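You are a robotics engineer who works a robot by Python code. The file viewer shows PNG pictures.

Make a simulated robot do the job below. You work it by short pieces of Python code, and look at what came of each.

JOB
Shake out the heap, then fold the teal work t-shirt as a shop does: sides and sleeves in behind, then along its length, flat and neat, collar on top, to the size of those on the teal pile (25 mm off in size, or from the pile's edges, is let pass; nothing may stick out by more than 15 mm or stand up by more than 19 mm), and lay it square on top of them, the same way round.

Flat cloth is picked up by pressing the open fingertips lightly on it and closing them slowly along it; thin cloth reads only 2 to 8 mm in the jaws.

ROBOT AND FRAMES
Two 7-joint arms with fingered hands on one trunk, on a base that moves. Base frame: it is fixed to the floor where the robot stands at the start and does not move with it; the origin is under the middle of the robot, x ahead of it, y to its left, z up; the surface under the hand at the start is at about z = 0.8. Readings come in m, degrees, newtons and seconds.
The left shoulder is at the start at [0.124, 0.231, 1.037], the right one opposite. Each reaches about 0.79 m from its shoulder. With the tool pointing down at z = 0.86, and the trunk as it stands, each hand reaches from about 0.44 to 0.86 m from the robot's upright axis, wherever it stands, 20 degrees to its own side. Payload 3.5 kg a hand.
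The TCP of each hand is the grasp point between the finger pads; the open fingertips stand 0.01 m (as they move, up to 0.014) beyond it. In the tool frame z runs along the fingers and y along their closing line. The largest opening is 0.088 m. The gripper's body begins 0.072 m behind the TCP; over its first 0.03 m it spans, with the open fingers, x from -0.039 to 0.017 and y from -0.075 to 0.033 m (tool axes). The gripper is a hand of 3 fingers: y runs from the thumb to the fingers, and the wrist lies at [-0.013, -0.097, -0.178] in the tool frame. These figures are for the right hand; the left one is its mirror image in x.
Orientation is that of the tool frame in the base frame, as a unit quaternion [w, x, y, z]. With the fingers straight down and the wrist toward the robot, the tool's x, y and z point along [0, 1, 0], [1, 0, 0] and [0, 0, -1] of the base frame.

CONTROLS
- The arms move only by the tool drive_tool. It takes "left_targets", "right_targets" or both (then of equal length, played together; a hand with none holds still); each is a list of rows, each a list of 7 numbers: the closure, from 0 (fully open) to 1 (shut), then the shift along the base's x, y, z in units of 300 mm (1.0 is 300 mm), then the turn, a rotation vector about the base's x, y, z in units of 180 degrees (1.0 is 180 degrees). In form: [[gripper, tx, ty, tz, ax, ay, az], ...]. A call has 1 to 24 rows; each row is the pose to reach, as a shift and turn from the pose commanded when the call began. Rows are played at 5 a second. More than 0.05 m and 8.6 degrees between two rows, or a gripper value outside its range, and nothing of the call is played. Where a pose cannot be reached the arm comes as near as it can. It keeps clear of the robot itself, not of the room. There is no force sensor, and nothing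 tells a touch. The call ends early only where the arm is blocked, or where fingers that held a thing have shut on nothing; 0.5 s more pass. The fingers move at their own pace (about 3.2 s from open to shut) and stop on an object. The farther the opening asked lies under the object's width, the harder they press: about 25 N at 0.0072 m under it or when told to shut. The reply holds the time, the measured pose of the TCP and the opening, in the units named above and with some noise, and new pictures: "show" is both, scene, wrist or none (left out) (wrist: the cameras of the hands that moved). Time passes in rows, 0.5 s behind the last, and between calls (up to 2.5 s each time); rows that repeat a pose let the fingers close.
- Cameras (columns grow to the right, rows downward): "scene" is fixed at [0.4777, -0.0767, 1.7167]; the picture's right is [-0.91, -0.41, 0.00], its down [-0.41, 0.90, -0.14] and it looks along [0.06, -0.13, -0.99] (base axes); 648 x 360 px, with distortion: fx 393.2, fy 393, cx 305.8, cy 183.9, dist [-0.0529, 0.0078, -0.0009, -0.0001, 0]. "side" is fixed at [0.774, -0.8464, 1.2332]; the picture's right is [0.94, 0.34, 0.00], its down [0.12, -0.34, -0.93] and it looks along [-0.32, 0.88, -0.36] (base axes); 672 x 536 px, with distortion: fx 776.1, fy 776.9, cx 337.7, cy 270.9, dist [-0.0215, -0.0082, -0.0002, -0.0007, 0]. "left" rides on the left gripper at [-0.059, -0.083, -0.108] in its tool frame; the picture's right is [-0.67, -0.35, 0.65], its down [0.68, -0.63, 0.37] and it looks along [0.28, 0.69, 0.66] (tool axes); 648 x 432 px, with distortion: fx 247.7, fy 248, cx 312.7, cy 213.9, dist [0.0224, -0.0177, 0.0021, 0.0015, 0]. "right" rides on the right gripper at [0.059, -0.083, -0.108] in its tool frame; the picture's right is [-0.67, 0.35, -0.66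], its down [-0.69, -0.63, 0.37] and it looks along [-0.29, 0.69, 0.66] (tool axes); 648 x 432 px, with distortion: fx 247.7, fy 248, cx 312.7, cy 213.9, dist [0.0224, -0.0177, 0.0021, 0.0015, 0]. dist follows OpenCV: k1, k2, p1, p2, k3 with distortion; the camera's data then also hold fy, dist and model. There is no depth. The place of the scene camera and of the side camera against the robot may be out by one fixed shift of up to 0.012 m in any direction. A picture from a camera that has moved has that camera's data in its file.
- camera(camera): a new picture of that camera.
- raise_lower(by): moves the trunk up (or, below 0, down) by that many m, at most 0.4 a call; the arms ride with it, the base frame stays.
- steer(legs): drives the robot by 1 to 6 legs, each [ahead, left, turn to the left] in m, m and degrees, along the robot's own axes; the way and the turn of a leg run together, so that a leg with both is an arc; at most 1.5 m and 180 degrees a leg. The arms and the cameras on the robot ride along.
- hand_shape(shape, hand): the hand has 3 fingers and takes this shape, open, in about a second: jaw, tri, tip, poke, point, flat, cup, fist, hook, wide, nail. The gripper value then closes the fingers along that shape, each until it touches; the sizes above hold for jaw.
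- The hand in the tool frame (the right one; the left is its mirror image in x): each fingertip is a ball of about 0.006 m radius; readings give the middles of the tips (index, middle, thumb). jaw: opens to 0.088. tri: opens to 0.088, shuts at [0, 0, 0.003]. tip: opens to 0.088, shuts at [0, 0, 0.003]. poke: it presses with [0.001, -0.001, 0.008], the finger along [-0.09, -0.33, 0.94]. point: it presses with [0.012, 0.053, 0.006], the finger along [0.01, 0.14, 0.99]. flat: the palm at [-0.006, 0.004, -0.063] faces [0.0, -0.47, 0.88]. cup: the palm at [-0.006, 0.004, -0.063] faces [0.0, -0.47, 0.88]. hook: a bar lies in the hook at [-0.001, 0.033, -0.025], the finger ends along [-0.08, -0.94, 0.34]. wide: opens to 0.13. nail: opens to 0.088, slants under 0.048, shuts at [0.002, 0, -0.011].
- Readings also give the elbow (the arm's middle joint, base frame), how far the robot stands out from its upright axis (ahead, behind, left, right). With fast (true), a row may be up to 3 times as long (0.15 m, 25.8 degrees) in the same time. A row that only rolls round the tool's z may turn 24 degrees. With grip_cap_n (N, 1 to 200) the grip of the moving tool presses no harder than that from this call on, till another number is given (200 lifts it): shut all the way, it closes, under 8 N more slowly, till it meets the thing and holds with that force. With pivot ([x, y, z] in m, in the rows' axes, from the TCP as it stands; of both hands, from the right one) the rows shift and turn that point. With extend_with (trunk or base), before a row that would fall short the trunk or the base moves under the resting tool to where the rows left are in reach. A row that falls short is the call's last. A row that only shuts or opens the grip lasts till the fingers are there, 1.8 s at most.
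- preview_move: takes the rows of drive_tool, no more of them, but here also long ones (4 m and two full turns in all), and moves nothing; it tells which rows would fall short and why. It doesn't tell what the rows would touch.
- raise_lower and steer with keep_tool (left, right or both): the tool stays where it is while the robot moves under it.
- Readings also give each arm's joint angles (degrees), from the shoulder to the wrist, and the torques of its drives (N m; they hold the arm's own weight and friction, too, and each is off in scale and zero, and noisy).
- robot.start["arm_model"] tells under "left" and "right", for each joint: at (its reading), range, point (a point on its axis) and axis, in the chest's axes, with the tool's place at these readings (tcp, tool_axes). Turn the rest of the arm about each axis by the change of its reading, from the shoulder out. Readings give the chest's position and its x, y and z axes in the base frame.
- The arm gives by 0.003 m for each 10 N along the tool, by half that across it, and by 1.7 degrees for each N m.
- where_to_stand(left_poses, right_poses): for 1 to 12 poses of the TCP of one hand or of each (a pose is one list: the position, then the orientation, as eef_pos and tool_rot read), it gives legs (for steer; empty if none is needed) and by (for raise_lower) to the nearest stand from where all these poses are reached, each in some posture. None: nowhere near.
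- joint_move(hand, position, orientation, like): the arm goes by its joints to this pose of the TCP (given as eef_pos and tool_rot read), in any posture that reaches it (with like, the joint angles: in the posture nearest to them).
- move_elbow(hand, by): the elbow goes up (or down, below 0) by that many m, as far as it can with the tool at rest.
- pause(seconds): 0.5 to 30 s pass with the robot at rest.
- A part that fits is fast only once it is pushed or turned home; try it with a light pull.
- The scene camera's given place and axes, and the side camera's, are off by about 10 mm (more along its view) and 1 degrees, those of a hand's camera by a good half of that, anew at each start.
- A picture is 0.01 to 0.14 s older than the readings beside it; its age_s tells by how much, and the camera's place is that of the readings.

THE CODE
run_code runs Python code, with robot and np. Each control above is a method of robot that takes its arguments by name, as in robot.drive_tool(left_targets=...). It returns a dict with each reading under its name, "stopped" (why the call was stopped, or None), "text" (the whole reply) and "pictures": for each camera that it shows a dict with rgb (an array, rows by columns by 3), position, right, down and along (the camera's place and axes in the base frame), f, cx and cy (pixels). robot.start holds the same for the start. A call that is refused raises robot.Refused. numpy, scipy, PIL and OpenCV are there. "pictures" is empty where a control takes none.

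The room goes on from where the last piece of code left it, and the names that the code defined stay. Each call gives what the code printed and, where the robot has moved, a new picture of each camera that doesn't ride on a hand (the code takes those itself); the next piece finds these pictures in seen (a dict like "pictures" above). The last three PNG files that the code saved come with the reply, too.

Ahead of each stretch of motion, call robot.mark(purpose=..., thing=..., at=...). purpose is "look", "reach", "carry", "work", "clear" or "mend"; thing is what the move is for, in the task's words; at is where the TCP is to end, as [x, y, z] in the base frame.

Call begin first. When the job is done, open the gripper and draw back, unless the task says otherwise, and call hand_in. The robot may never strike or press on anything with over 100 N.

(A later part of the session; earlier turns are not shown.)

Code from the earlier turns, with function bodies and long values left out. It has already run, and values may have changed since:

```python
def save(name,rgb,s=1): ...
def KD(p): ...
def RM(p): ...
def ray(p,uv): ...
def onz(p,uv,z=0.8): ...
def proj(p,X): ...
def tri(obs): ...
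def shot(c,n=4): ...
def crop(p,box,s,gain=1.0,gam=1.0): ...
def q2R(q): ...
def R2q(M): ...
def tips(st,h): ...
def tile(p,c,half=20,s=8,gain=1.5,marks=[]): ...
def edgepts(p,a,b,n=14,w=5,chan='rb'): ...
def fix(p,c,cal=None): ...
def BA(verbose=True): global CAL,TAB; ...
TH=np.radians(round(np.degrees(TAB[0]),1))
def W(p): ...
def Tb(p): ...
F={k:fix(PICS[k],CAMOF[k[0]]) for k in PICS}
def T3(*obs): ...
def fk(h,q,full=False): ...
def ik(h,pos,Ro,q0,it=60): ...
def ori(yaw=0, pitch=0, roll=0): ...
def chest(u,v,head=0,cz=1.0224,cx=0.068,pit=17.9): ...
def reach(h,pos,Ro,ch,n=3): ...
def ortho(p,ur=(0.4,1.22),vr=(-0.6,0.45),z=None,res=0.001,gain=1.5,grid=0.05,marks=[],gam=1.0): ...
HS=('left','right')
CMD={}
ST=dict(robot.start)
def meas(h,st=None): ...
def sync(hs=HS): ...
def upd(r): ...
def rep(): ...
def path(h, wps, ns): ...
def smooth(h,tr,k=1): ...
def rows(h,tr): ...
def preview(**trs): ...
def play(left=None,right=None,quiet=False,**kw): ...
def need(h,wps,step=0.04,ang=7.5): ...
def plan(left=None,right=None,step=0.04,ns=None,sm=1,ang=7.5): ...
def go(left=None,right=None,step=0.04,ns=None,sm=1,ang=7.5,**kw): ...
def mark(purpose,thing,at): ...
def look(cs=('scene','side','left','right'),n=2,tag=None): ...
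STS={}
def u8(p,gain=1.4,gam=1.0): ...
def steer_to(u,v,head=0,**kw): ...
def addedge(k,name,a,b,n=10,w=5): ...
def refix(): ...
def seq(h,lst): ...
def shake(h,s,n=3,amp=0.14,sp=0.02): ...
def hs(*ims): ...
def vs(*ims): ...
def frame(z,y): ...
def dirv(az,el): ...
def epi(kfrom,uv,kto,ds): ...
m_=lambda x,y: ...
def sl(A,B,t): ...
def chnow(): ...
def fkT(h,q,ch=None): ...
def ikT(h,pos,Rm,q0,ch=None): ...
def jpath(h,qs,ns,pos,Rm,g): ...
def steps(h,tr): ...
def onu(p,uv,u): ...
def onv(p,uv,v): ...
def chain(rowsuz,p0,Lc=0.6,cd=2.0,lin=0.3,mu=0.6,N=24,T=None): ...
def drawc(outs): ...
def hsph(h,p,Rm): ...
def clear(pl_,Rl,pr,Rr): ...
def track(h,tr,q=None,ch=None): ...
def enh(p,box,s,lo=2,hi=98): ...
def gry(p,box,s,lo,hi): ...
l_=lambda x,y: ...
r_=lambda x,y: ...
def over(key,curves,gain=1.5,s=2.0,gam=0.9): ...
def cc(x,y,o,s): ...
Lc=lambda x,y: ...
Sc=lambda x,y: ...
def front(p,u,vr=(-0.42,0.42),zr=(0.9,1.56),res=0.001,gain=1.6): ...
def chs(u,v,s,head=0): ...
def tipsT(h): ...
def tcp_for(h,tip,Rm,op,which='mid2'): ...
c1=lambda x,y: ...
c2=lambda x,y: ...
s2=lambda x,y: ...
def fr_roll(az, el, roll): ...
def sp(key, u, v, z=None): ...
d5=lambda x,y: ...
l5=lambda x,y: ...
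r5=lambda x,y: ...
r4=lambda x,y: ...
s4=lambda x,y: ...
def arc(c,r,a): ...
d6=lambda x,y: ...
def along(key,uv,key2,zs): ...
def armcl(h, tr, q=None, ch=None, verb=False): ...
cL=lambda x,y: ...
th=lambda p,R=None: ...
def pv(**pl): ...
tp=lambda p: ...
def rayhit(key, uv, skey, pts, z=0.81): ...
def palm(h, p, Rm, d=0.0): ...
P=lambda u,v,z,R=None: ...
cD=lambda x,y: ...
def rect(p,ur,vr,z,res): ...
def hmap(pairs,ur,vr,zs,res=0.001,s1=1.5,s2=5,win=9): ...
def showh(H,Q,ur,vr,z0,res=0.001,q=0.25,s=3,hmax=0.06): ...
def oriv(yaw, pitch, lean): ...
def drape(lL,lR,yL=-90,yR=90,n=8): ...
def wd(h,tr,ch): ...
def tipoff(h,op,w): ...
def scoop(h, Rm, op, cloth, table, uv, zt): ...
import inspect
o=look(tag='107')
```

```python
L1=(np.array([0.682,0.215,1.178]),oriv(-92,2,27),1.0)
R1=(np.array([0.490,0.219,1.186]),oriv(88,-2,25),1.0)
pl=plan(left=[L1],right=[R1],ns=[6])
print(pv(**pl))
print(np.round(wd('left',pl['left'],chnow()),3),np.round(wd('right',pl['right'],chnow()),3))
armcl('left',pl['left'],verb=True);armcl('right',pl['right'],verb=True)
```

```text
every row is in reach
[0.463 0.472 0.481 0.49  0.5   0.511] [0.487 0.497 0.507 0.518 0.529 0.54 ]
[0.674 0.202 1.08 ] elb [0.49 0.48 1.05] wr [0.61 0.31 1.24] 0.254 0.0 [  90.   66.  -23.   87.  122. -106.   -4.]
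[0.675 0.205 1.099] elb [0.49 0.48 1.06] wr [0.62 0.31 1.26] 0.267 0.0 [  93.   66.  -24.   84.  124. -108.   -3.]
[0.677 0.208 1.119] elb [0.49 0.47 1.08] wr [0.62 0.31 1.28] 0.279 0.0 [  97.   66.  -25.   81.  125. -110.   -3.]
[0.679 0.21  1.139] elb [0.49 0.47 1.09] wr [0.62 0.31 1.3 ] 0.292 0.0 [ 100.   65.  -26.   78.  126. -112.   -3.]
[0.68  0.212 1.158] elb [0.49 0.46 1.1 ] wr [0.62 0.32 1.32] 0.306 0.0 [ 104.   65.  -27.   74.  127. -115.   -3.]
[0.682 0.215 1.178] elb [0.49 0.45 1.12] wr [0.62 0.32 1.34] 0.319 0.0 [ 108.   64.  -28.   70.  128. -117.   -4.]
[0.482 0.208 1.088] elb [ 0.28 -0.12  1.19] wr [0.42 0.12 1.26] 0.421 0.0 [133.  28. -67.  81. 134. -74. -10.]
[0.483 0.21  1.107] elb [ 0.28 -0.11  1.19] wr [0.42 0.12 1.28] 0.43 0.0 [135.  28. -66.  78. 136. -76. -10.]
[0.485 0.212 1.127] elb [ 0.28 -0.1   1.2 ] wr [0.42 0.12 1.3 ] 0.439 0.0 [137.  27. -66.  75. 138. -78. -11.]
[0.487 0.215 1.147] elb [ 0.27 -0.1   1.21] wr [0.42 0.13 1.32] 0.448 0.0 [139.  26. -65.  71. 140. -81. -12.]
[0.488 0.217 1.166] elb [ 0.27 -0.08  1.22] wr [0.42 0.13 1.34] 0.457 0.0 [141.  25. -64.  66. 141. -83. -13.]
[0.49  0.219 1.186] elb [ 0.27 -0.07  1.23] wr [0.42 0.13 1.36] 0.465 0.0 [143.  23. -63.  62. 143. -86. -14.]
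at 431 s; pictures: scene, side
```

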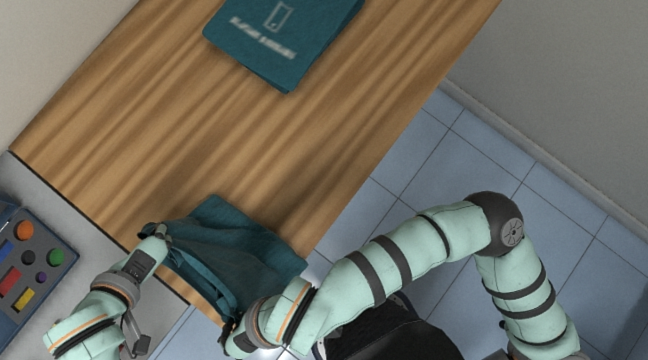

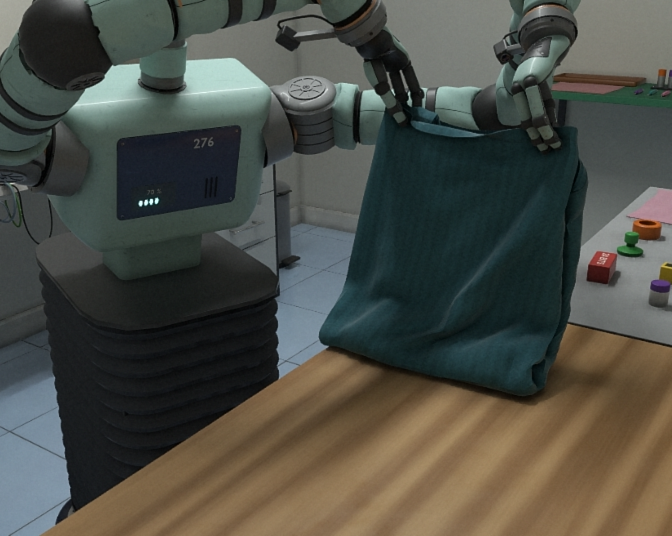

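```python
mark('carry','teal work t-shirt',[0.682,0.215,1.178])
play(**pl)
o=look(tag='108')
save('a.png',vs(hs(u8(o['scene']),u8(o['side'])),hs(u8(o['left']),u8(o['right']))))
```

```text
t 432.7 stopped None base [0.0017 0.2138] -22.6 chest [0.0617 0.1871 1.0275] 17.5 [-0.116, 0.339]
left [0.6816 0.2137 1.1776] err mm [-0.4 -1.3 -0.4] deg 0.3 open 0.0046 q [108.2, 64.8, -28.3, 71.3, 128.6, -117.1, -3.1] elb [0.49 0.45 1.12]
right [0.4905 0.218  1.1855] err mm [ 0.5 -1.  -0.5] deg 0.2 open 0.0051 q [143.9, 23.4, -63.5, 61.7, 143.8, -86.1, -13.5] elb [ 0.26 -0.07  1.23]
at 434 s; pictures: scene, side, a.png
```

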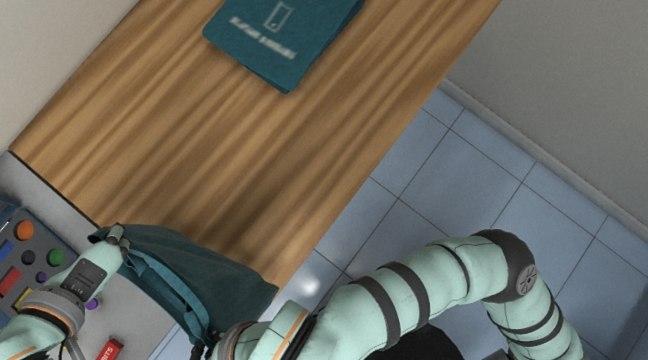

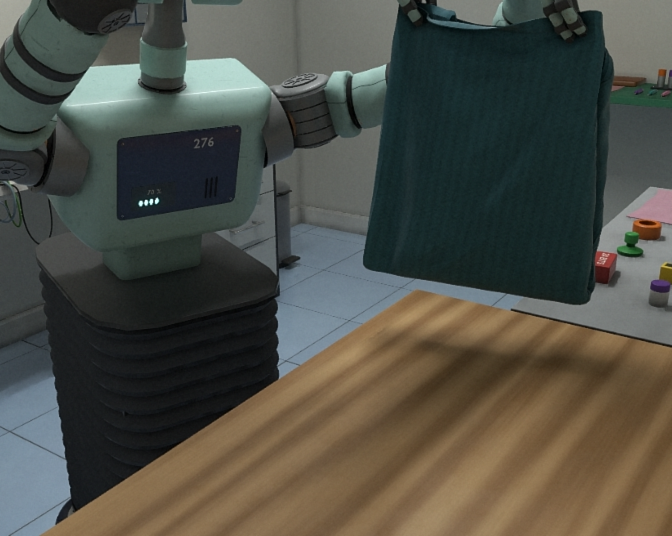

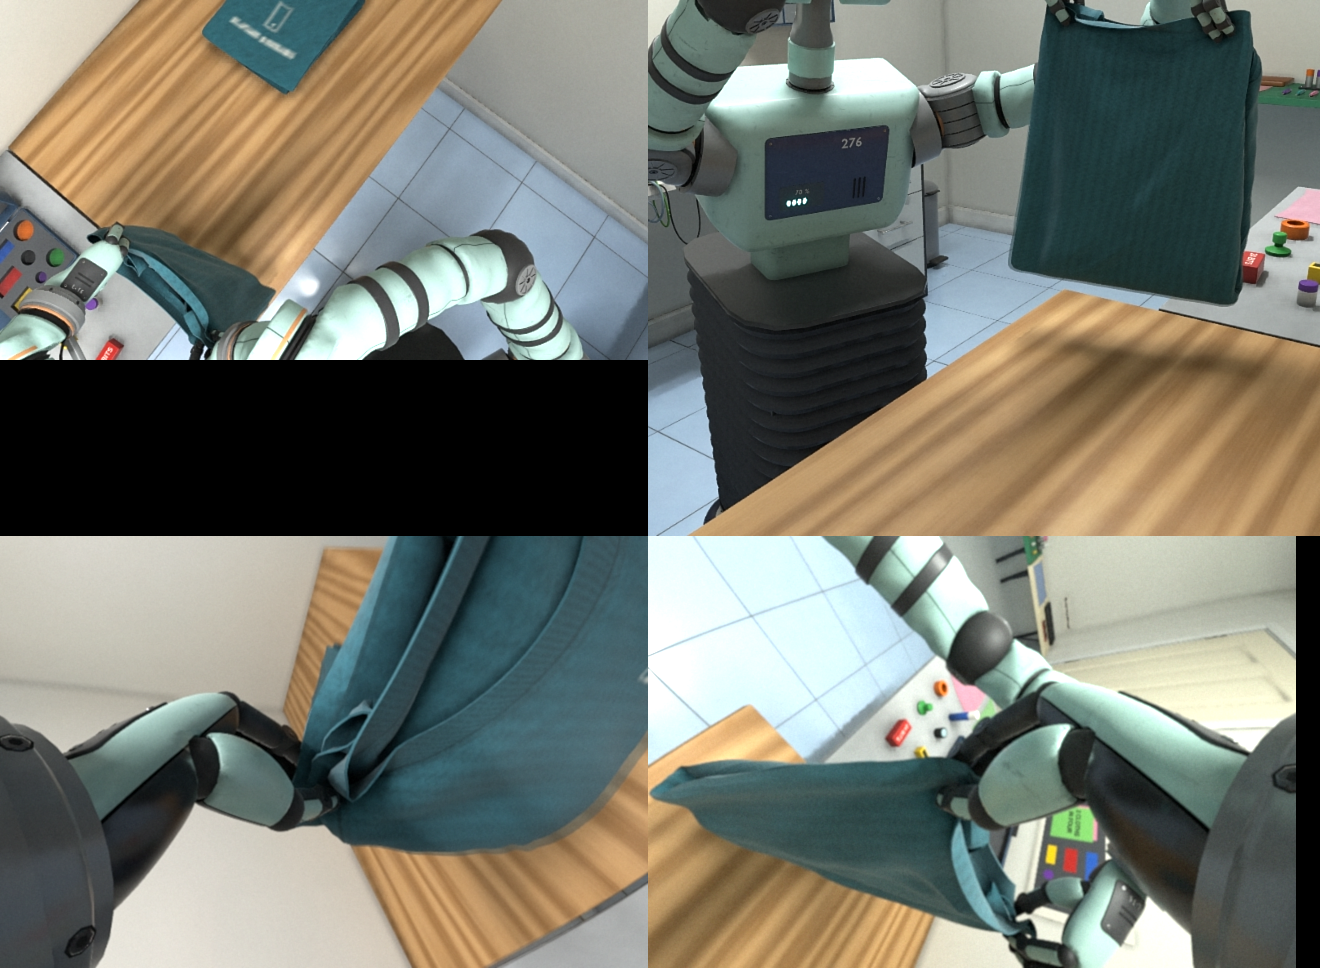

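```python
o=look(tag='109')
save('a.png',hs(crop(o['side'],(340,0,640,330),3,2.2,0.8)))
save('b.png',crop(o['scene'],(70,200,310,360),4,2.2,0.8))
save('c.png',vs(crop(o['right'],(0,150,450,432),2,1.4,0.9),crop(o['left'],(250,0,648,340),2,1.6,0.9)))
print(ST['left_opening'],ST['right_opening'])
```

```text
0.0046 0.0051
at 434 s; pictures: a.png, b.png, c.png
```

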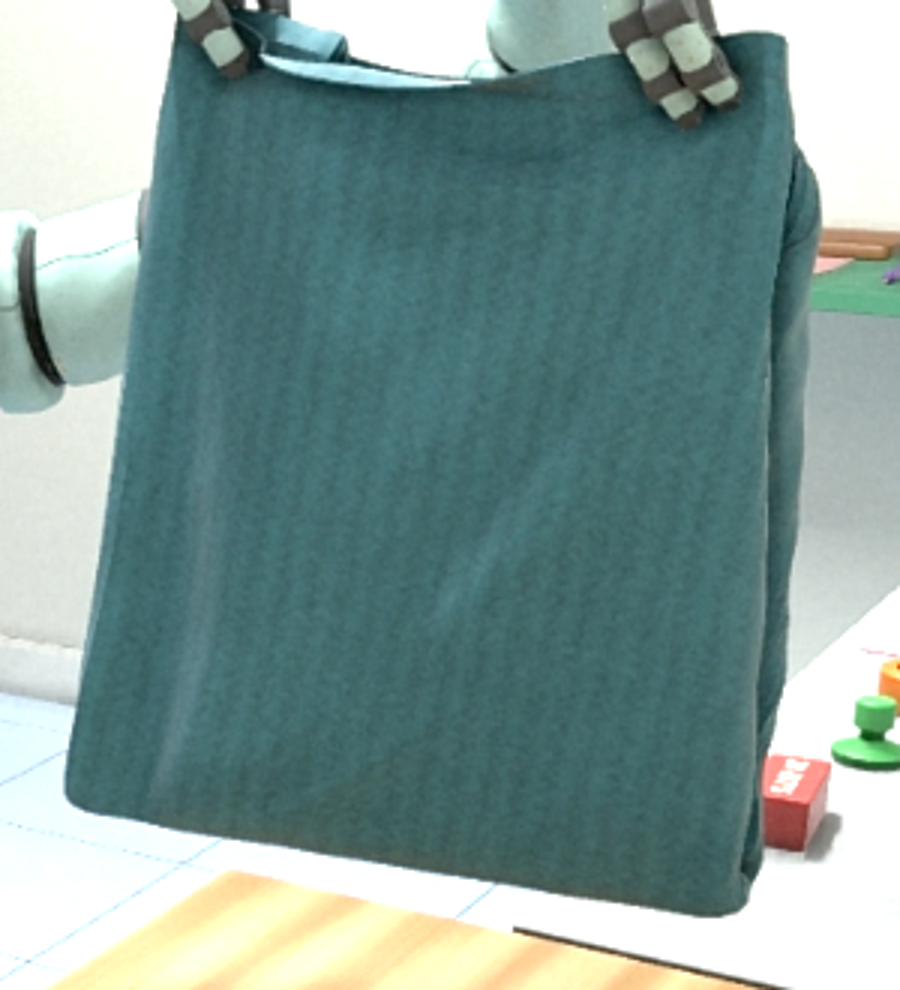

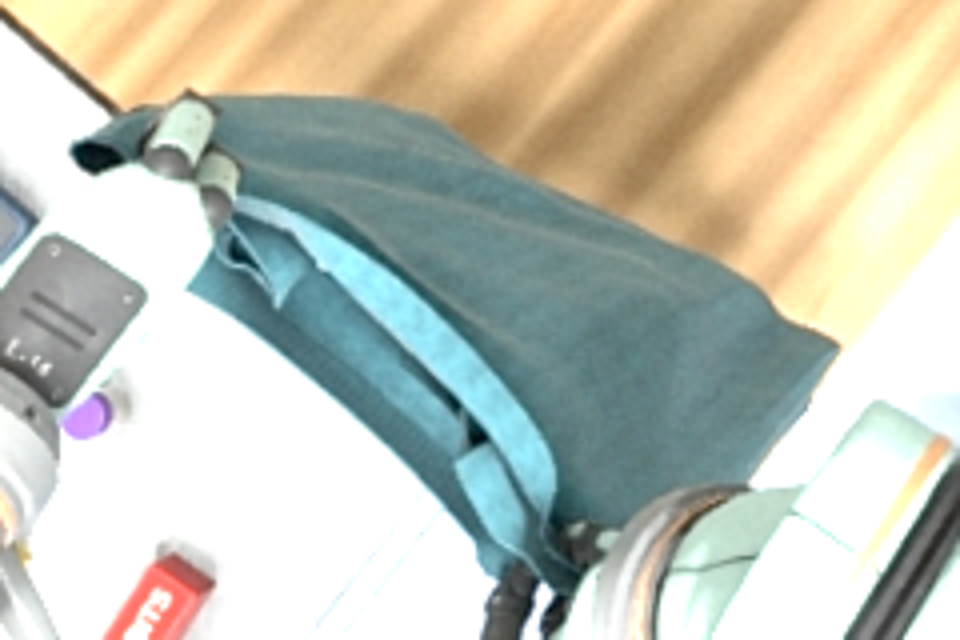

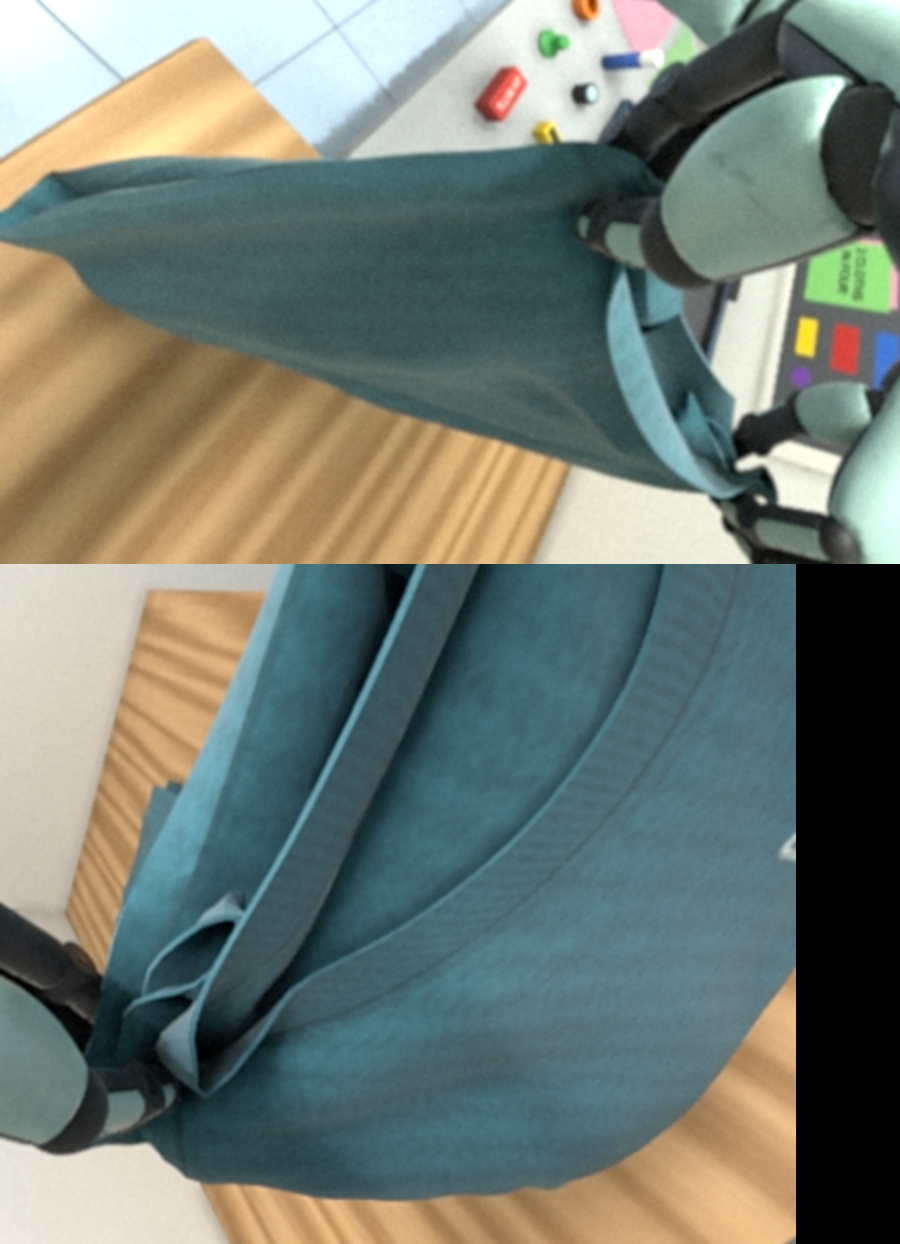

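```python
print('near',T3(('D109',(362.7,266.7)),('S109',(279.5,287))))
print('near R',T3(('D109',(362.7,266.7)),('R109',(-1,266))))
print('far',T3(('D109',(586.7,304)),('S109',(177.5,229.5))))
def onv(key,uv,v):
    p=F[key];d=Tb(ray(p,np.array([uv]))[0]);o_=Tb(np.array(p['position']));return o_+d*(v-o_[1])/d[1]
for nm,uv in [('near bottom',(362.7,266.7)),('far bottom',(588,303)),('mid bottom',(473,287)),('near top',(399,5)),('far top',(602,12)),('far bulge',(613,65)),('Lfinger',(570,41)),('Rthumb',(418,24))]:
    print(nm,[onv('D109',uv,v).round(3) for v in (0.19,0.215,0.24)])
print(tipsT('left'),tipsT('right'))
for h in HS: print(proj(F['D109'],W(np.array(tipsT(h)))))
```

```text
near (array([0.4573, 0.151 , 0.8857]), [[-0.5, 0.1], [-0.4, -0.0]])
near R (array([0.4607, 0.1517, 0.8866]), [[2.0, -0.3], [-3.7, -0.2]])
far (array([0.7178, 0.1986, 0.8726]), [[-13.3, 2.9], [-7.1, -1.9]])
near bottom [array([0.433, 0.19 , 0.869]), array([0.418, 0.215, 0.858]), array([0.402, 0.24 , 0.847])]
far bottom [array([0.736, 0.19 , 0.885]), array([0.73 , 0.215, 0.874]), array([0.723, 0.24 , 0.864])]
mid bottom [array([0.595, 0.19 , 0.874]), array([0.584, 0.215, 0.863]), array([0.573, 0.24 , 0.852])]
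near top [array([0.484, 0.19 , 1.203]), array([0.469, 0.215, 1.202]), array([0.455, 0.24 , 1.201])]
far top [array([0.719, 0.19 , 1.199]), array([0.712, 0.215, 1.198]), array([0.705, 0.24 , 1.197])]
far bulge [array([0.735, 0.19 , 1.148]), array([0.729, 0.215, 1.145]), array([0.722, 0.24 , 1.142])]
Lfinger [array([0.689, 0.19 , 1.169]), array([0.681, 0.215, 1.168]), array([0.673, 0.24 , 1.166])]
Rthumb [array([0.509, 0.19 , 1.182]), array([0.496, 0.215, 1.181]), array([0.482, 0.24 , 1.179])]
[[0.6774 0.2055 1.1724]
 [0.6909 0.2055 1.1787]
 [0.6809 0.2198 1.1755]] [[0.4871 0.2255 1.1797]
 [0.5005 0.2278 1.1861]
 [0.4922 0.2136 1.1859]]
[[564.5438  36.8822]
 [577.6352  31.0595]
 [572.3385  33.1507]]
[[415.8848  24.4589]
 [426.7849  19.0509]
 [414.9892  19.6537]]
at 434 s; pictures: none, as the robot has not moved
```

```python
def drape2(lL,lR,pL=-30,pR=32,n=9,L0=0.30,sl_=0.045,v0=-0.2,yL=-90,yR=90,lL1=None,lR1=None):
    L=[];R=[]
    lL1=lL if lL1 is None else lL1;lR1=lR if lR1 is None else lR1
    for t in np.linspace(0,1,n):
        a=np.radians(90-83*t);r=L0-sl_*np.sin(np.pi*t)
        v=v0-r*np.cos(a);z=0.835+r*np.sin(a)
        L.append((np.array([0.941+0.011*t,v,z]),oriv(yL,pL*t,lL+(lL1-lL)*t),1.0));R.append((np.array([0.749+0.011*t,v-0.007,z]),oriv(yR,pR*t,lR+(lR1-lR)*t),1.0))
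    return L,R
for st in [(0.185,-0.27,-20),(0.185,-0.32,-20),(0.185,-0.32,-30),(0.185,-0.35,-25),(0.185,-0.35,-35),(0.185,-0.38,-30),(0.185,-0.30,-35)]:
    for lL,lR in [(27,25),(35,30),(40,35)]:
        L,R=drape2(lL,lR)
        ch=chest(*st,cz=1.0275)
        a=wd('left',L,ch);b=wd('right',R,ch)
        print(st,lL,lR,np.round(a[::2],3),np.round(b[::2],3))
```

```text
(0.185, -0.27, -20) 27 25 [0.553 0.553 0.567 0.598 0.641] [0.578 0.517 0.482 0.474 0.497]
(0.185, -0.27, -20) 35 30 [0.528 0.528 0.544 0.576 0.62 ] [0.564 0.502 0.466 0.459 0.484]
(0.185, -0.27, -20) 40 35 [0.512 0.513 0.529 0.562 0.607] [0.55  0.487 0.451 0.445 0.471]
(0.185, -0.32, -20) 27 25 [0.554 0.544 0.55  0.573 0.611] [0.6   0.53  0.486 0.47  0.485]
(0.185, -0.32, -20) 35 30 [0.529 0.519 0.526 0.55  0.589] [0.586 0.515 0.471 0.455 0.472]
(0.185, -0.32, -20) 40 35 [0.514 0.503 0.511 0.536 0.576] [0.572 0.501 0.456 0.441 0.459]
(0.185, -0.32, -30) 27 25 [0.534 0.515 0.514 0.533 0.568] [0.637 0.571 0.531 0.515 0.529]
(0.185, -0.32, -30) 35 30 [0.51  0.49  0.49  0.51  0.546] [0.623 0.556 0.516 0.501 0.516]
(0.185, -0.32, -30) 40 35 [0.495 0.475 0.475 0.495 0.532] [0.609 0.542 0.501 0.487 0.503]
(0.185, -0.35, -25) 27 25 [0.547 0.526 0.523 0.54  0.572] [0.633 0.56  0.513 0.492 0.503]
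(0.185, -0.35, -25) 35 30 [0.523 0.501 0.499 0.516 0.55 ] [0.619 0.546 0.499 0.478 0.489]
(0.185, -0.35, -25) 40 35 [0.507 0.486 0.484 0.502 0.537] [0.606 0.532 0.484 0.464 0.476]
(0.185, -0.35, -35) 27 25 [0.535 0.504 0.493 0.504 0.532] [0.668 0.6   0.557 0.538 0.548]
(0.185, -0.35, -35) 35 30 [0.511 0.479 0.469 0.48  0.509] [0.654 0.586 0.542 0.524 0.534]
(0.185, -0.35, -35) 40 35 [0.496 0.464 0.453 0.465 0.496] [0.641 0.572 0.528 0.51  0.521]
(0.185, -0.38, -30) 27 25 [0.547 0.514 0.502 0.51  0.537] [0.666 0.591 0.542 0.517 0.523]
(0.185, -0.38, -30) 35 30 [0.523 0.489 0.477 0.486 0.514] [0.652 0.577 0.527 0.503 0.509]
(0.185, -0.38, -30) 40 35 [0.508 0.474 0.462 0.472 0.501] [0.639 0.563 0.513 0.489 0.496]
(0.185, -0.3, -35) 27 25 [0.525 0.505 0.504 0.523 0.558] [0.646 0.586 0.551 0.539 0.556]
(0.185, -0.3, -35) 35 30 [0.5   0.48  0.48  0.5   0.536] [0.632 0.571 0.536 0.525 0.542]
(0.185, -0.3, -35) 40 35 [0.485 0.465 0.465 0.486 0.523] [0.618 0.557 0.521 0.51  0.529]
at 434 s; pictures: none, as the robot has not moved
```

```python
print({k:v for k,v in ST.items() if 'stand' in k or 'trunk' in k or 'chest' in k})
seenst=set()
for t,s in STS.items():
    if 'robot x, y, heading' in s:
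        x,y,hd=s['robot x, y, heading'];k=(tuple(Tb([x,y,0])[:2].round(2)),round(hd-np.degrees(TH)),round(s['chest position'][2],2))
        if k not in seenst: seenst.add(k);print(t,[float(a) for a in k[0]],k[1:],[v for kk,v in s.items() if 'stand' in kk])
save('a.png',crop(F['D109'],(0,150,340,536),2.6,2.5,0.7))
```

```text
{'trunk travel left (down, up)': [-0.116, 0.339], 'stands out': [0.65, 0.25, 0.48, 0.3], 'chest position': [0.1046, 0.167, 1.0275], 'chest axes': [[0.7669, -0.5666, -0.3014], [0.5938, 0.8046, -0.0014], [0.2433, -0.1779, 0.9535]]}
1 [0.08, 0.07] (0, 1.02) [[0.57, 0.26, 0.42, 0.59]]
4 [0.08, 0.07] (0, 1.36) [[0.6, 0.26, 0.49, 0.44]]
37 [0.13, -0.04] (0, 1.21) [[0.6, 0.25, 0.56, 0.57]]
42 [0.13, -0.04] (0, 1.22) [[0.34, 0.25, 0.51, 0.41]]
54 [0.13, -0.04] (0, 1.03) [[0.63, 0.25, 0.48, 0.59]]
60 [0.02, -0.03] (0, 1.03) [[0.67, 0.26, 0.48, 0.56]]
61 [0.03, -0.03] (0, 1.03) [[0.61, 0.26, 0.32, 0.59]]
62 [0.03, -0.04] (0, 1.03) [[0.83, 0.26, 0.31, 0.48]]
67 [-0.02, -0.17] (-22, 1.03) [[0.7, 0.25, 0.63, 0.33]]
97 [0.0, 0.21] (-23, 1.03) [[0.69, 0.25, 0.45, 0.31]]
at 434 s; pictures: a.png
```

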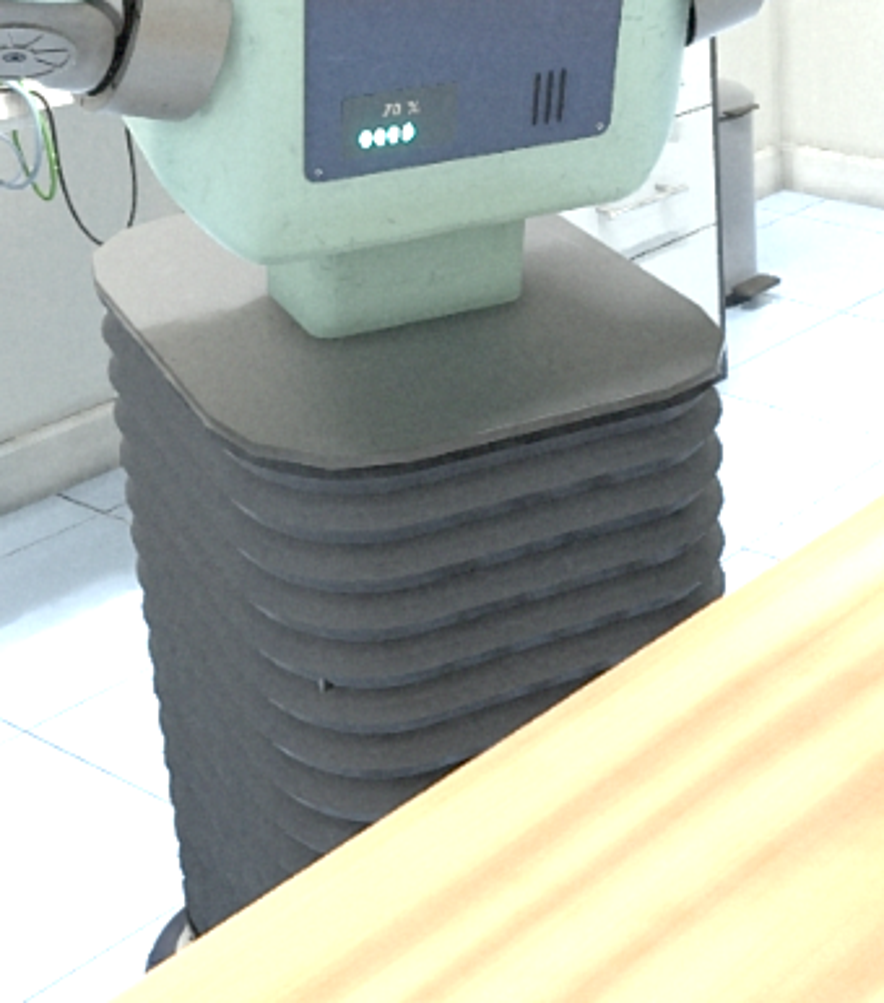

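```python
pts=np.array([(95,255),(125,228),(185,212),(565,218),(725,335),(722,375),(680,388),(335,468),(265,455),(210,425),(100,290)])/2.6+[0,150]
hd=np.radians(-22.6);Rb=np.array([[np.cos(hd),np.sin(hd)],[-np.sin(hd),np.cos(hd)]])
for z in (0.76,0.78,0.80,0.82):
    X=np.array([Tb(x) for x in onz(F['D109'],pts,z)])
    q=(X[:,:2]-[0.0017,0.2138])@Rb.T
    print(z,q.round(3).tolist())
```

```text
0.76 [[-0.272, -0.136], [-0.325, -0.101], [-0.339, -0.052], [-0.152, 0.185], [0.135, 0.164], [0.193, 0.129], [0.197, 0.097], [0.188, -0.115], [0.149, -0.142], [0.088, -0.156], [-0.192, -0.151]]
0.78 [[-0.209, -0.148], [-0.26, -0.114], [-0.273, -0.067], [-0.094, 0.159], [0.18, 0.139], [0.236, 0.105], [0.24, 0.076], [0.232, -0.128], [0.194, -0.154], [0.136, -0.167], [-0.132, -0.163]]
0.8 [[-0.147, -0.16], [-0.195, -0.128], [-0.208, -0.083], [-0.036, 0.133], [0.226, 0.114], [0.279, 0.082], [0.282, 0.054], [0.275, -0.141], [0.239, -0.166], [0.183, -0.178], [-0.073, -0.174]]
0.82 [[-0.084, -0.172], [-0.13, -0.141], [-0.142, -0.098], [0.021, 0.108], [0.271, 0.089], [0.322, 0.059], [0.325, 0.032], [0.318, -0.154], [0.283, -0.177], [0.231, -0.189], [-0.014, -0.185]]
at 434 s; pictures: none, as the robot has not moved
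```

```python
def drape2(lL,lR,pL=(0,-30),pR=(0,32),n=9,L0=0.30,sl_=0.045,v0=-0.2,yL=-90,yR=90):
    L=[];R=[]
    f=lambda a,t:a[0]+(a[1]-a[0])*t
    for t in np.linspace(0,1,n):
        a=np.radians(90-83*t);r=L0-sl_*np.sin(np.pi*t)
        v=v0-r*np.cos(a);z=0.835+r*np.sin(a)
        L.append((np.array([0.941+0.011*t,v,z]),oriv(yL,f(pL,t),f(lL,t)),1.0));R.append((np.array([0.749+0.011*t,v-0.007,z]),oriv(yR,f(pR,t),f(lR,t)),1.0))
    return L,R
for st in [(0.18,-0.30,-27),(0.18,-0.28,-30),(0.18,-0.26,-33),(0.18,-0.30,-30),(0.18,-0.32,-27),(0.18,-0.24,-36)]:
    L,R=drape2((30,33),(30,28),pR=(15,38))
    ch=chest(*st,cz=1.0275)
    pre=[(L[0][0]+[0,0.0,0.03],L[0][1],1)],[(R[0][0]+[0,0.0,0.033],R[0][1],1)]
    a=wd('left',pre[0]+L[::2],ch);b=wd('right',pre[1]+R[::2],ch)
    print(st,np.round(a,3),np.round(b,3))
print(np.round(wd('left',[(*CMD['left'],1)],chnow()),3),np.round(wd('left',[(*CMD['left'],1)],chest(0.0017,0.2138,-22.6,cz=1.0275)),3))
```

```text
(0.18, -0.3, -27) [0.547 0.532 0.518 0.521 0.543 0.579] [0.593 0.579 0.527 0.5   0.497 0.521]
(0.18, -0.28, -30) [0.54  0.525 0.512 0.517 0.541 0.578] [0.597 0.583 0.536 0.513 0.513 0.539]
(0.18, -0.26, -33) [0.534 0.518 0.507 0.514 0.539 0.578] [0.602 0.588 0.546 0.527 0.53  0.558]
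(0.18, -0.3, -30) [0.542 0.527 0.51  0.511 0.531 0.567] [0.604 0.591 0.54  0.514 0.511 0.534]
(0.18, -0.32, -27) [0.549 0.534 0.516 0.515 0.534 0.568] [0.601 0.587 0.532 0.502 0.496 0.517]
(0.18, -0.24, -36) [0.528 0.513 0.503 0.511 0.537 0.578] [0.608 0.594 0.556 0.541 0.548 0.577]
[0.511] [0.509]
at 434 s; pictures: none, as the robot has not moved
```

```python
mark('carry','teal work t-shirt',[0.858,-0.205,1.178])
r=steer_to(0.178,-0.21,-22.6)
print(r['text'][:300]);rep()
```

```text
time: 437.7
left_eef_pos: [0.7858, -0.4076, 1.1782]
left_tool_rot: [0.048, 0.963, -0.131, 0.229]
left_opening: 0.0046
left_shape: jaw
left_fingertips: [[-0.006, 0.0081, 0.0031], [0.0089, 0.0079, 0.0036], [-0.0017, -0.0062, 0.0013]]
left_joint angles: [108.2, 64.7, -28.2, 71.1, 129.0, -117.2, -3.3]
l
t 437.7 stopped None base [ 0.1815 -0.2135] -22.7 chest [ 0.2409 -0.2344  1.0276] 17.5 [-0.116, 0.339]
left [ 0.8603 -0.2084  1.1782] err mm [0. 0. 0.] deg 0.0 open 0.0046 q [108.2, 64.7, -28.2, 71.1, 129.0, -117.2, -3.3] elb [0.66 0.03 1.12]
right [ 0.6688 -0.2037  1.1858] err mm [0. 0. 0.] deg 0.0 open 0.0051 q [143.9, 23.5, -63.5, 62.0, 143.7, -86.0, -13.3] elb [ 0.44 -0.5   1.23]
at 438 s; pictures: scene, side
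```

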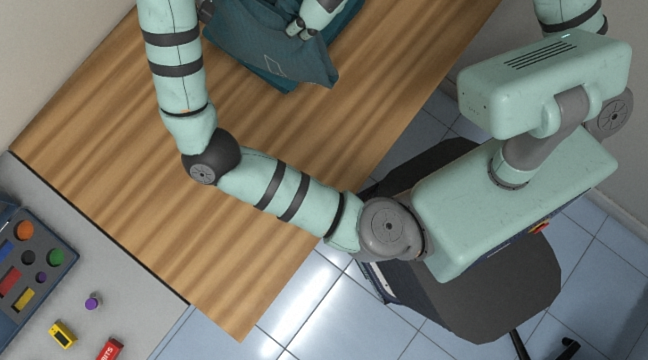

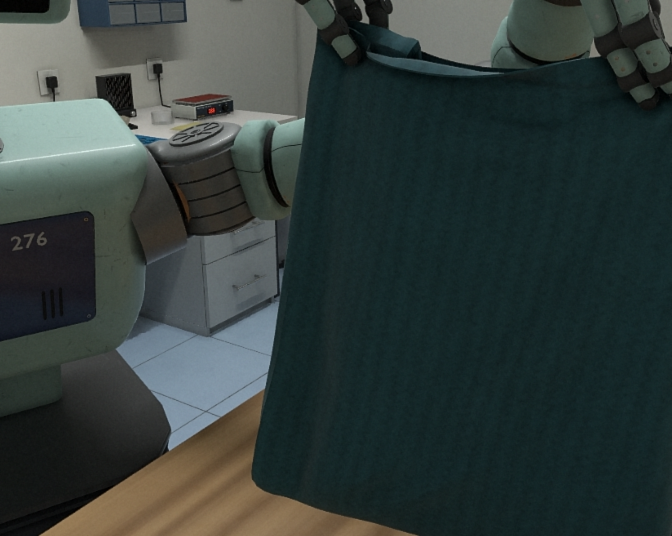

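```python
o=look(tag='110')
save('a.png',crop(o['scene'],(170,0,390,120),5,2.4,0.8))
save('b.png',vs(crop(o['right'],(0,0,648,432),1.6,1.4,0.9),crop(o['left'],(0,0,648,432),1.6,1.6,0.9)))
save('c.png',crop(o['side'],(200,0,672,536),1.8,2.4,0.8))
```

```text
at 439 s; pictures: a.png, b.png, c.png
```

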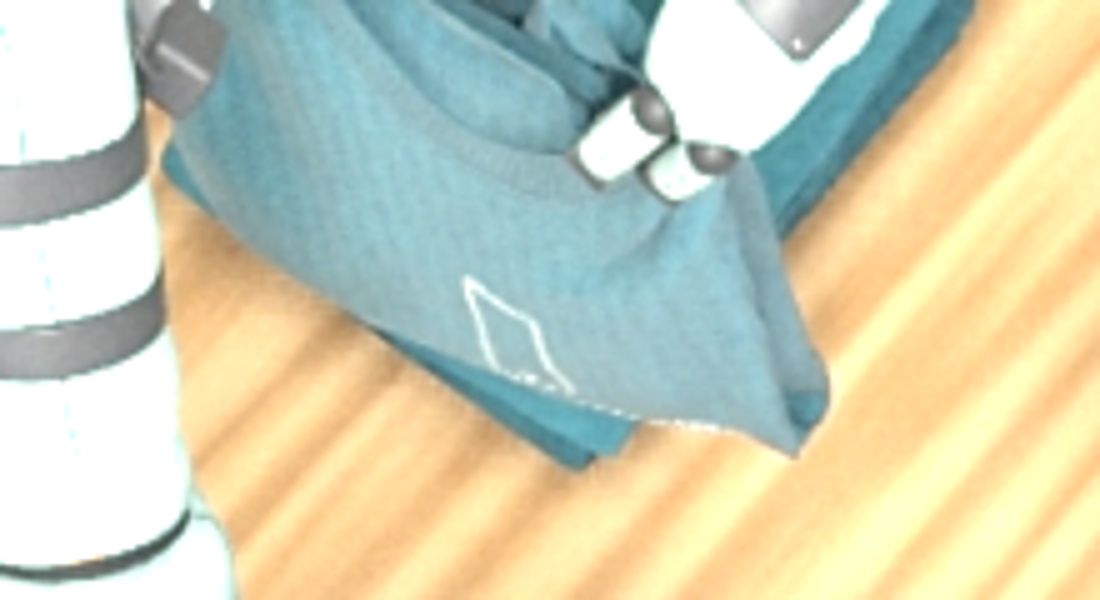

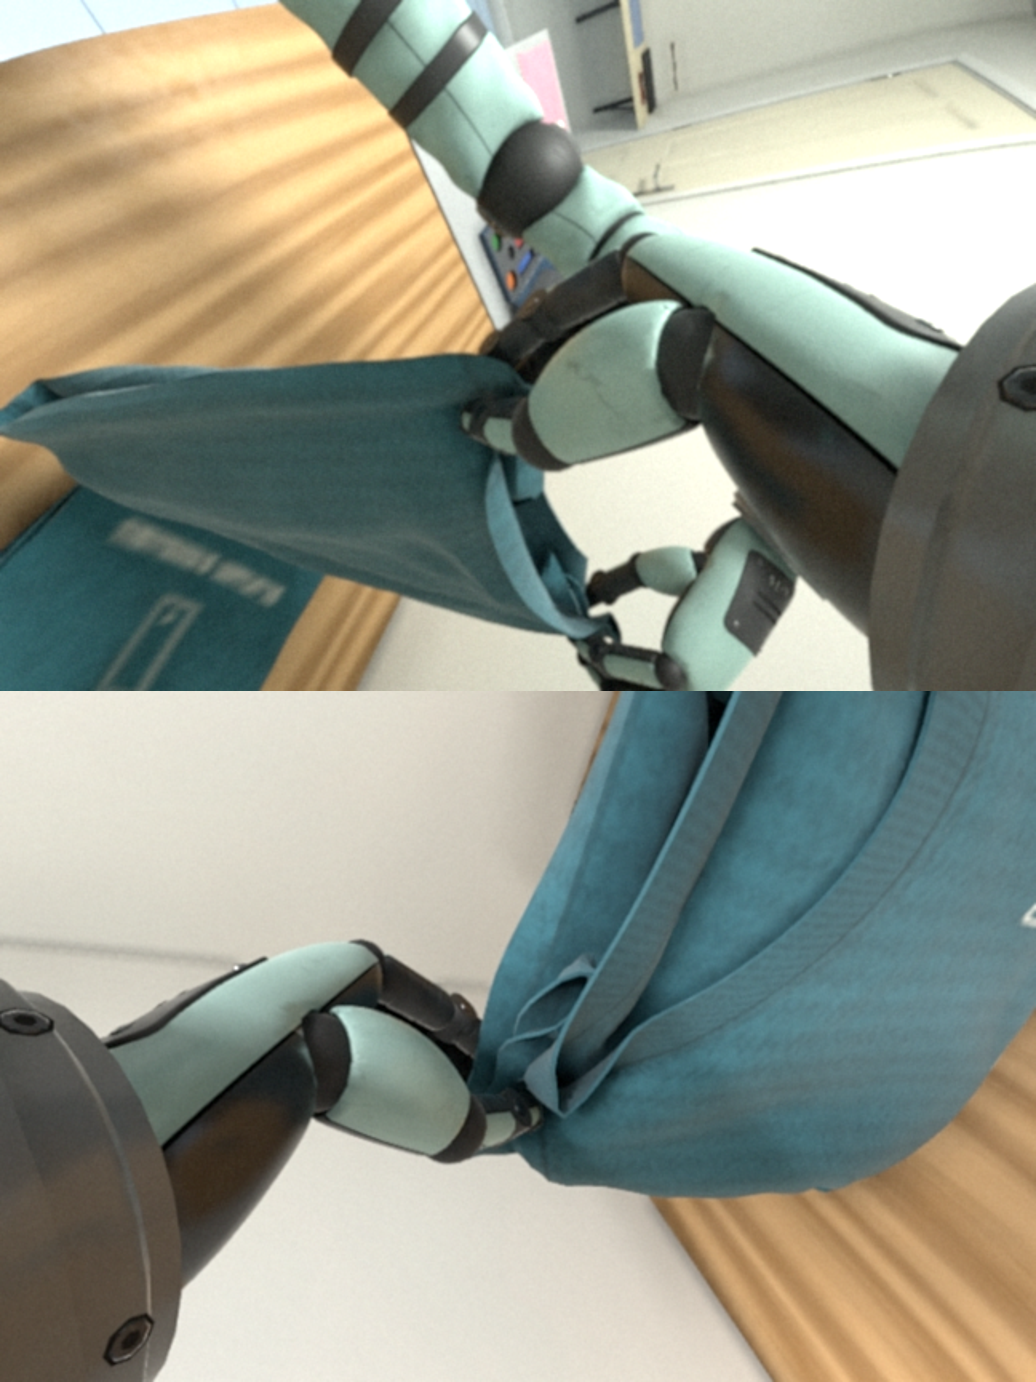

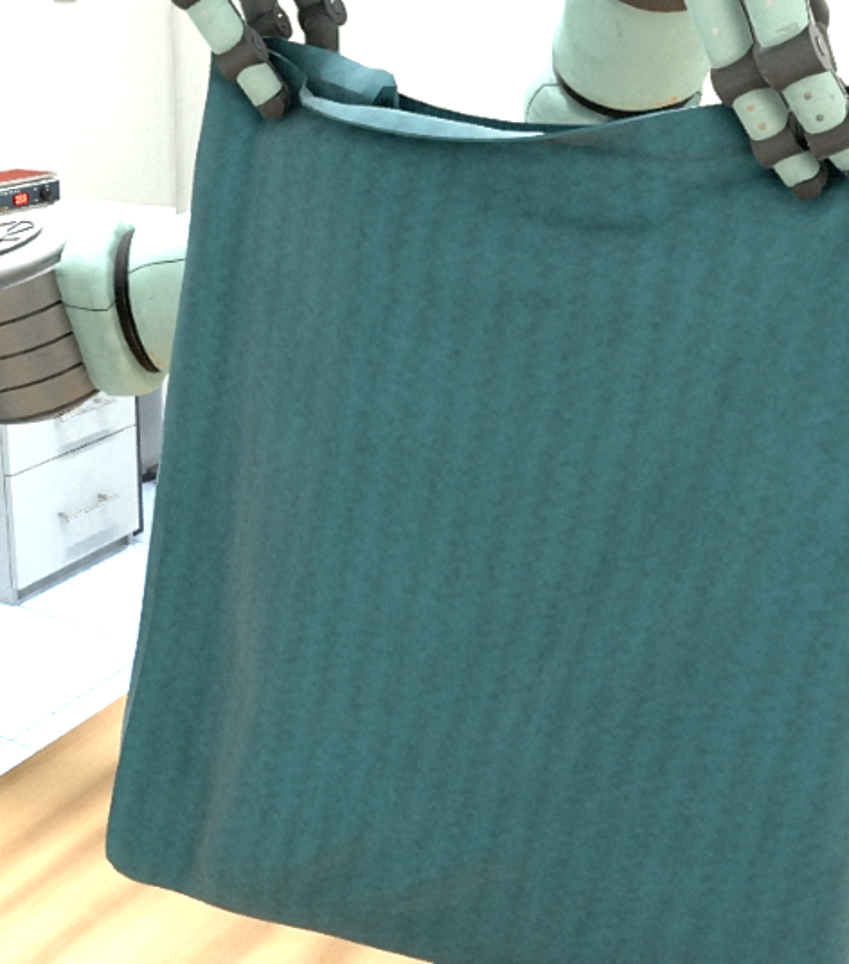

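```python
print('near',T3(('D110',(260,484.4)),('S110',(335.6,79))))
print('near',T3(('D110',(260,484.4)),('R110',(-3,266))))
# bottom edge: side-camera rays against right-camera silhouette
for uv in [(260,484),(275,490),(300,497),(340,510),(390,523),(435,535)]:
    print(uv,[Tb(onz(F['D110'],np.array([uv]),z)[0]).round(3) for z in (0.87,0.88,0.89)])
for uv in [(0,272),(30,280),(40,295),(50,304),(100,322),(150,338),(200,355)]:
    print('R',uv,[Tb(onz(F['R110'],np.array([uv]),z)[0]).round(3) for z in (0.87,0.88,0.89)])
save('a.png',hs(ortho(F['R110'],(0.6,1.05),(-0.45,-0.1),z=0.88,res=0.0006,gain=1.6),ortho(F['S110'],(0.6,1.05),(-0.45,-0.1),z=0.88,res=0.0006,gain=2)))
```

```text
near (array([ 0.6384, -0.2784,  0.8862]), [[-2.1, 0.0], [-0.7, -0.0]])
near (array([ 0.6391, -0.2719,  0.8835]), [[4.4, -1.0], [-4.9, 0.4]])
(260, 484) [array([ 0.625, -0.26 ,  0.87 ]), array([ 0.634, -0.271,  0.88 ]), array([ 0.643, -0.281,  0.89 ])]
(275, 490) [array([ 0.639, -0.26 ,  0.87 ]), array([ 0.648, -0.27 ,  0.88 ]), array([ 0.656, -0.281,  0.89 ])]
(300, 497) [array([ 0.66 , -0.256,  0.87 ]), array([ 0.668, -0.267,  0.88 ]), array([ 0.676, -0.277,  0.89 ])]
(340, 510) [array([ 0.693, -0.253,  0.87 ]), array([ 0.701, -0.263,  0.88 ]), array([ 0.708, -0.274,  0.89 ])]
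(390, 523) [array([ 0.731, -0.245,  0.87 ]), array([ 0.737, -0.256,  0.88 ]), array([ 0.744, -0.267,  0.89 ])]
(435, 535) [array([ 0.764, -0.239,  0.87 ]), array([ 0.769, -0.25 ,  0.88 ]), array([ 0.775, -0.261,  0.89 ])]
R (0, 272) [array([ 0.65 , -0.272,  0.87 ]), array([ 0.648, -0.272,  0.88 ]), array([ 0.646, -0.272,  0.89 ])]
R (30, 280) [array([ 0.674, -0.264,  0.87 ]), array([ 0.671, -0.264,  0.88 ]), array([ 0.669, -0.264,  0.89 ])]
R (40, 295) [array([ 0.692, -0.27 ,  0.87 ]), array([ 0.689, -0.27 ,  0.88 ]), array([ 0.686, -0.27 ,  0.89 ])]
R (50, 304) [array([ 0.706, -0.272,  0.87 ]), array([ 0.703, -0.272,  0.88 ]), array([ 0.7  , -0.272,  0.89 ])]
R (100, 322) [array([ 0.764, -0.262,  0.87 ]), array([ 0.759, -0.262,  0.88 ]), array([ 0.754, -0.263,  0.89 ])]
R (150, 338) [array([ 0.837, -0.248,  0.87 ]), array([ 0.83 , -0.249,  0.88 ]), array([ 0.824, -0.249,  0.89 ])]
R (200, 355) [array([ 0.938, -0.23 ,  0.87 ]), array([ 0.929, -0.231,  0.88 ]), array([ 0.92 , -0.232,  0.89 ])]
at 439 s; pictures: a.png
```

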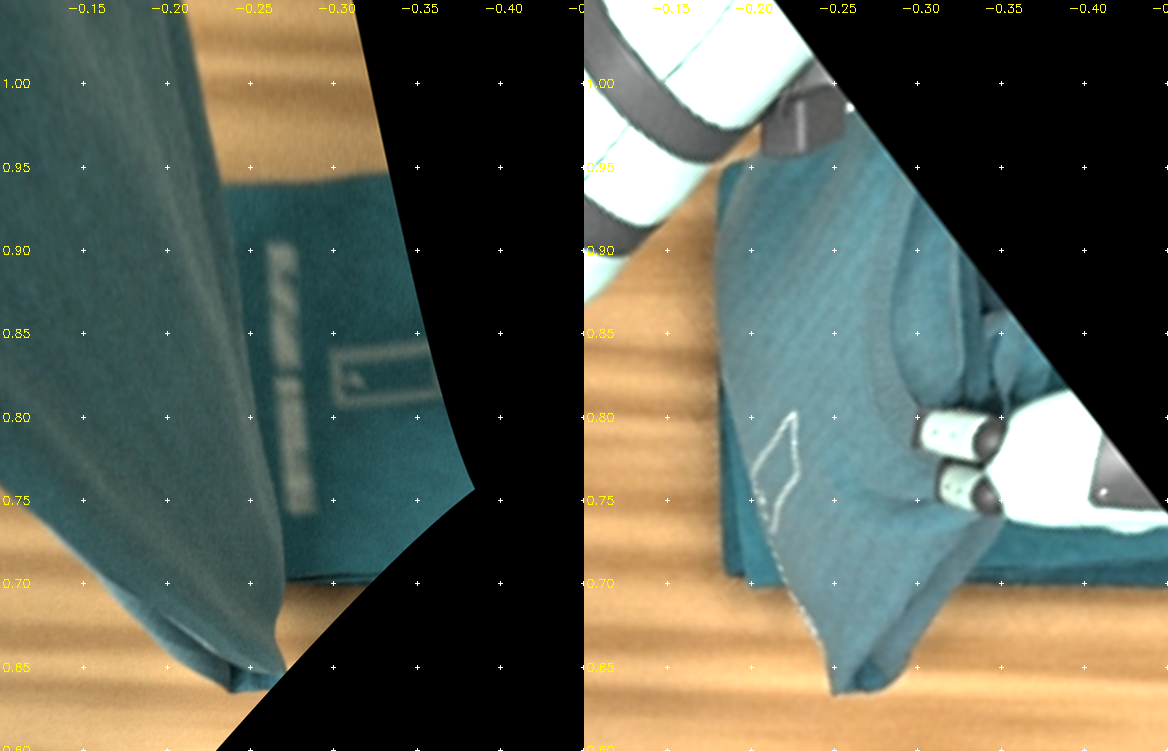

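```python
save('a.png',hs(ortho(F['R110'],(0.65,1.05),(-0.45,-0.15),z=0.828,res=0.0005,gain=1.8),ortho(F['S109'],(0.65,1.05),(-0.52,-0.15),z=0.828,res=0.0005,gain=2)))
def grips(vm,z,ang,um,w=0.196,dz=0.006):
    a=np.radians(ang);d=0.5*w*np.array([np.cos(a),np.sin(a),0])
    c=np.array([um,vm,z]);return c+d,c-d+[0,0,dz]
for lL,lR,pR in [(30,30,5),(33,35,5),(33,38,5)]:
    pl_,pr_=grips(-0.167,1.15,-8.4,0.847)
    print(pl_,pr_,wd('left',[(pl_,oriv(-98,0,lL),1)],chnow()),wd('right',[(pr_,oriv(82,pR,lR),1)],chnow()))
```

```text
[ 0.9439 -0.1813  1.15  ] [ 0.7501 -0.1527  1.156 ] [np.float64(0.565302081620682)] [np.float64(0.5705662522069112)]
[ 0.9439 -0.1813  1.15  ] [ 0.7501 -0.1527  1.156 ] [np.float64(0.5559816138382467)] [np.float64(0.5574502151700542)]
[ 0.9439 -0.1813  1.15  ] [ 0.7501 -0.1527  1.156 ] [np.float64(0.5559816138382467)] [np.float64(0.5496364433549008)]
at 439 s; pictures: a.png
```

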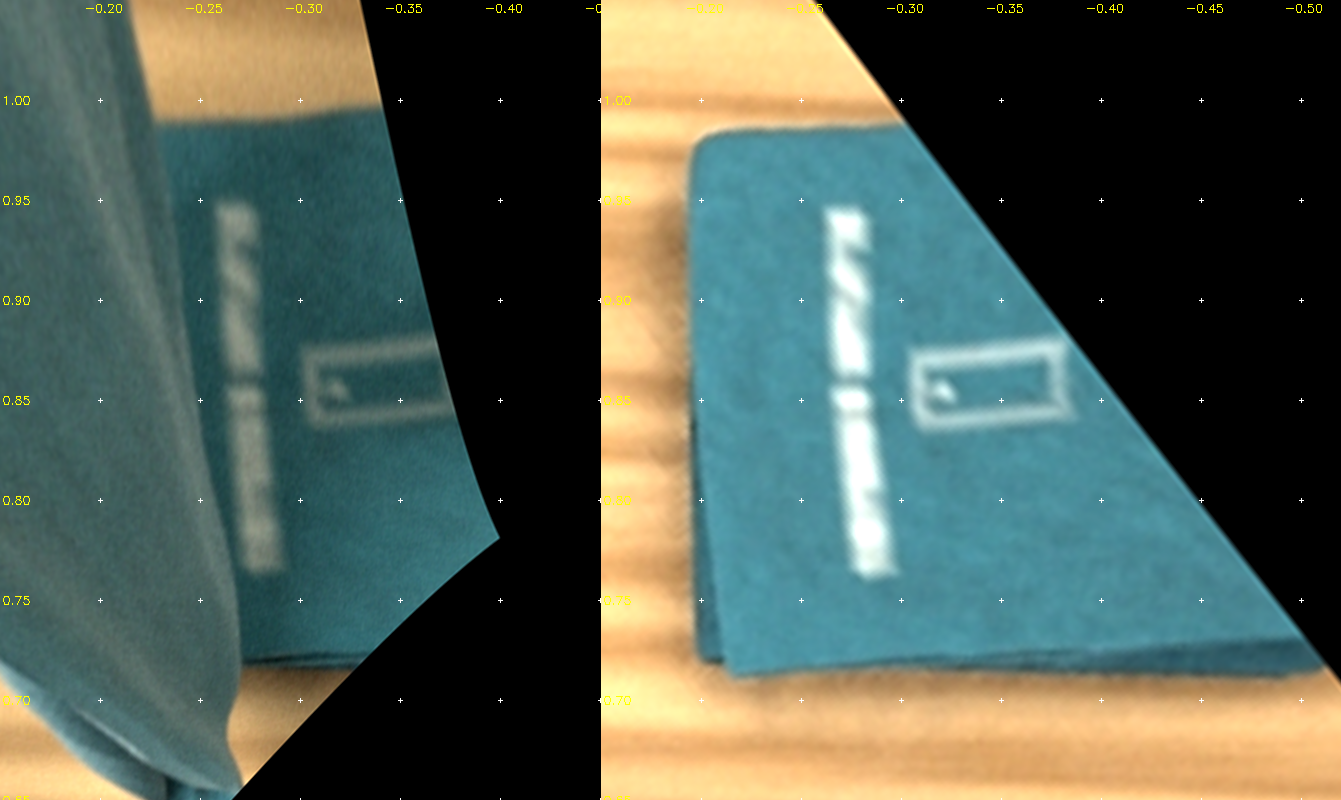

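```python
pl_,pr_=grips(-0.168,1.152,-8.0,0.847,w=0.197)
pl=plan(left=[(pl_,oriv(-98,0,32),1.0)],right=[(pr_,oriv(82,3,33),1.0)],ns=[8],sm=2)
s=pv(**pl);print(s)
if 'every row' in s:
    mark('carry','teal work t-shirt',pl_)
    play(**pl)
```

```text
every row is in reach
t 441.4 stopped None base [ 0.1815 -0.2135] -22.7 chest [ 0.2408 -0.2341  1.028 ] 17.5 [-0.116, 0.339]
left [ 0.9443 -0.1818  1.1523] err mm [-0.2 -0.1  0.3] deg 0.2 open 0.0046 q [108.9, 58.4, -23.9, 48.2, 120.0, -115.7, -31.3] elb [0.67 0.   1.12]
right [ 0.7499 -0.1546  1.158 ] err mm [ 0.5 -0.3  0. ] deg 0.4 open 0.0048 q [145.0, 12.0, -72.1, 47.7, 133.7, -67.4, -22.5] elb [ 0.45 -0.44  1.21]
at 442 s; pictures: scene, side
```

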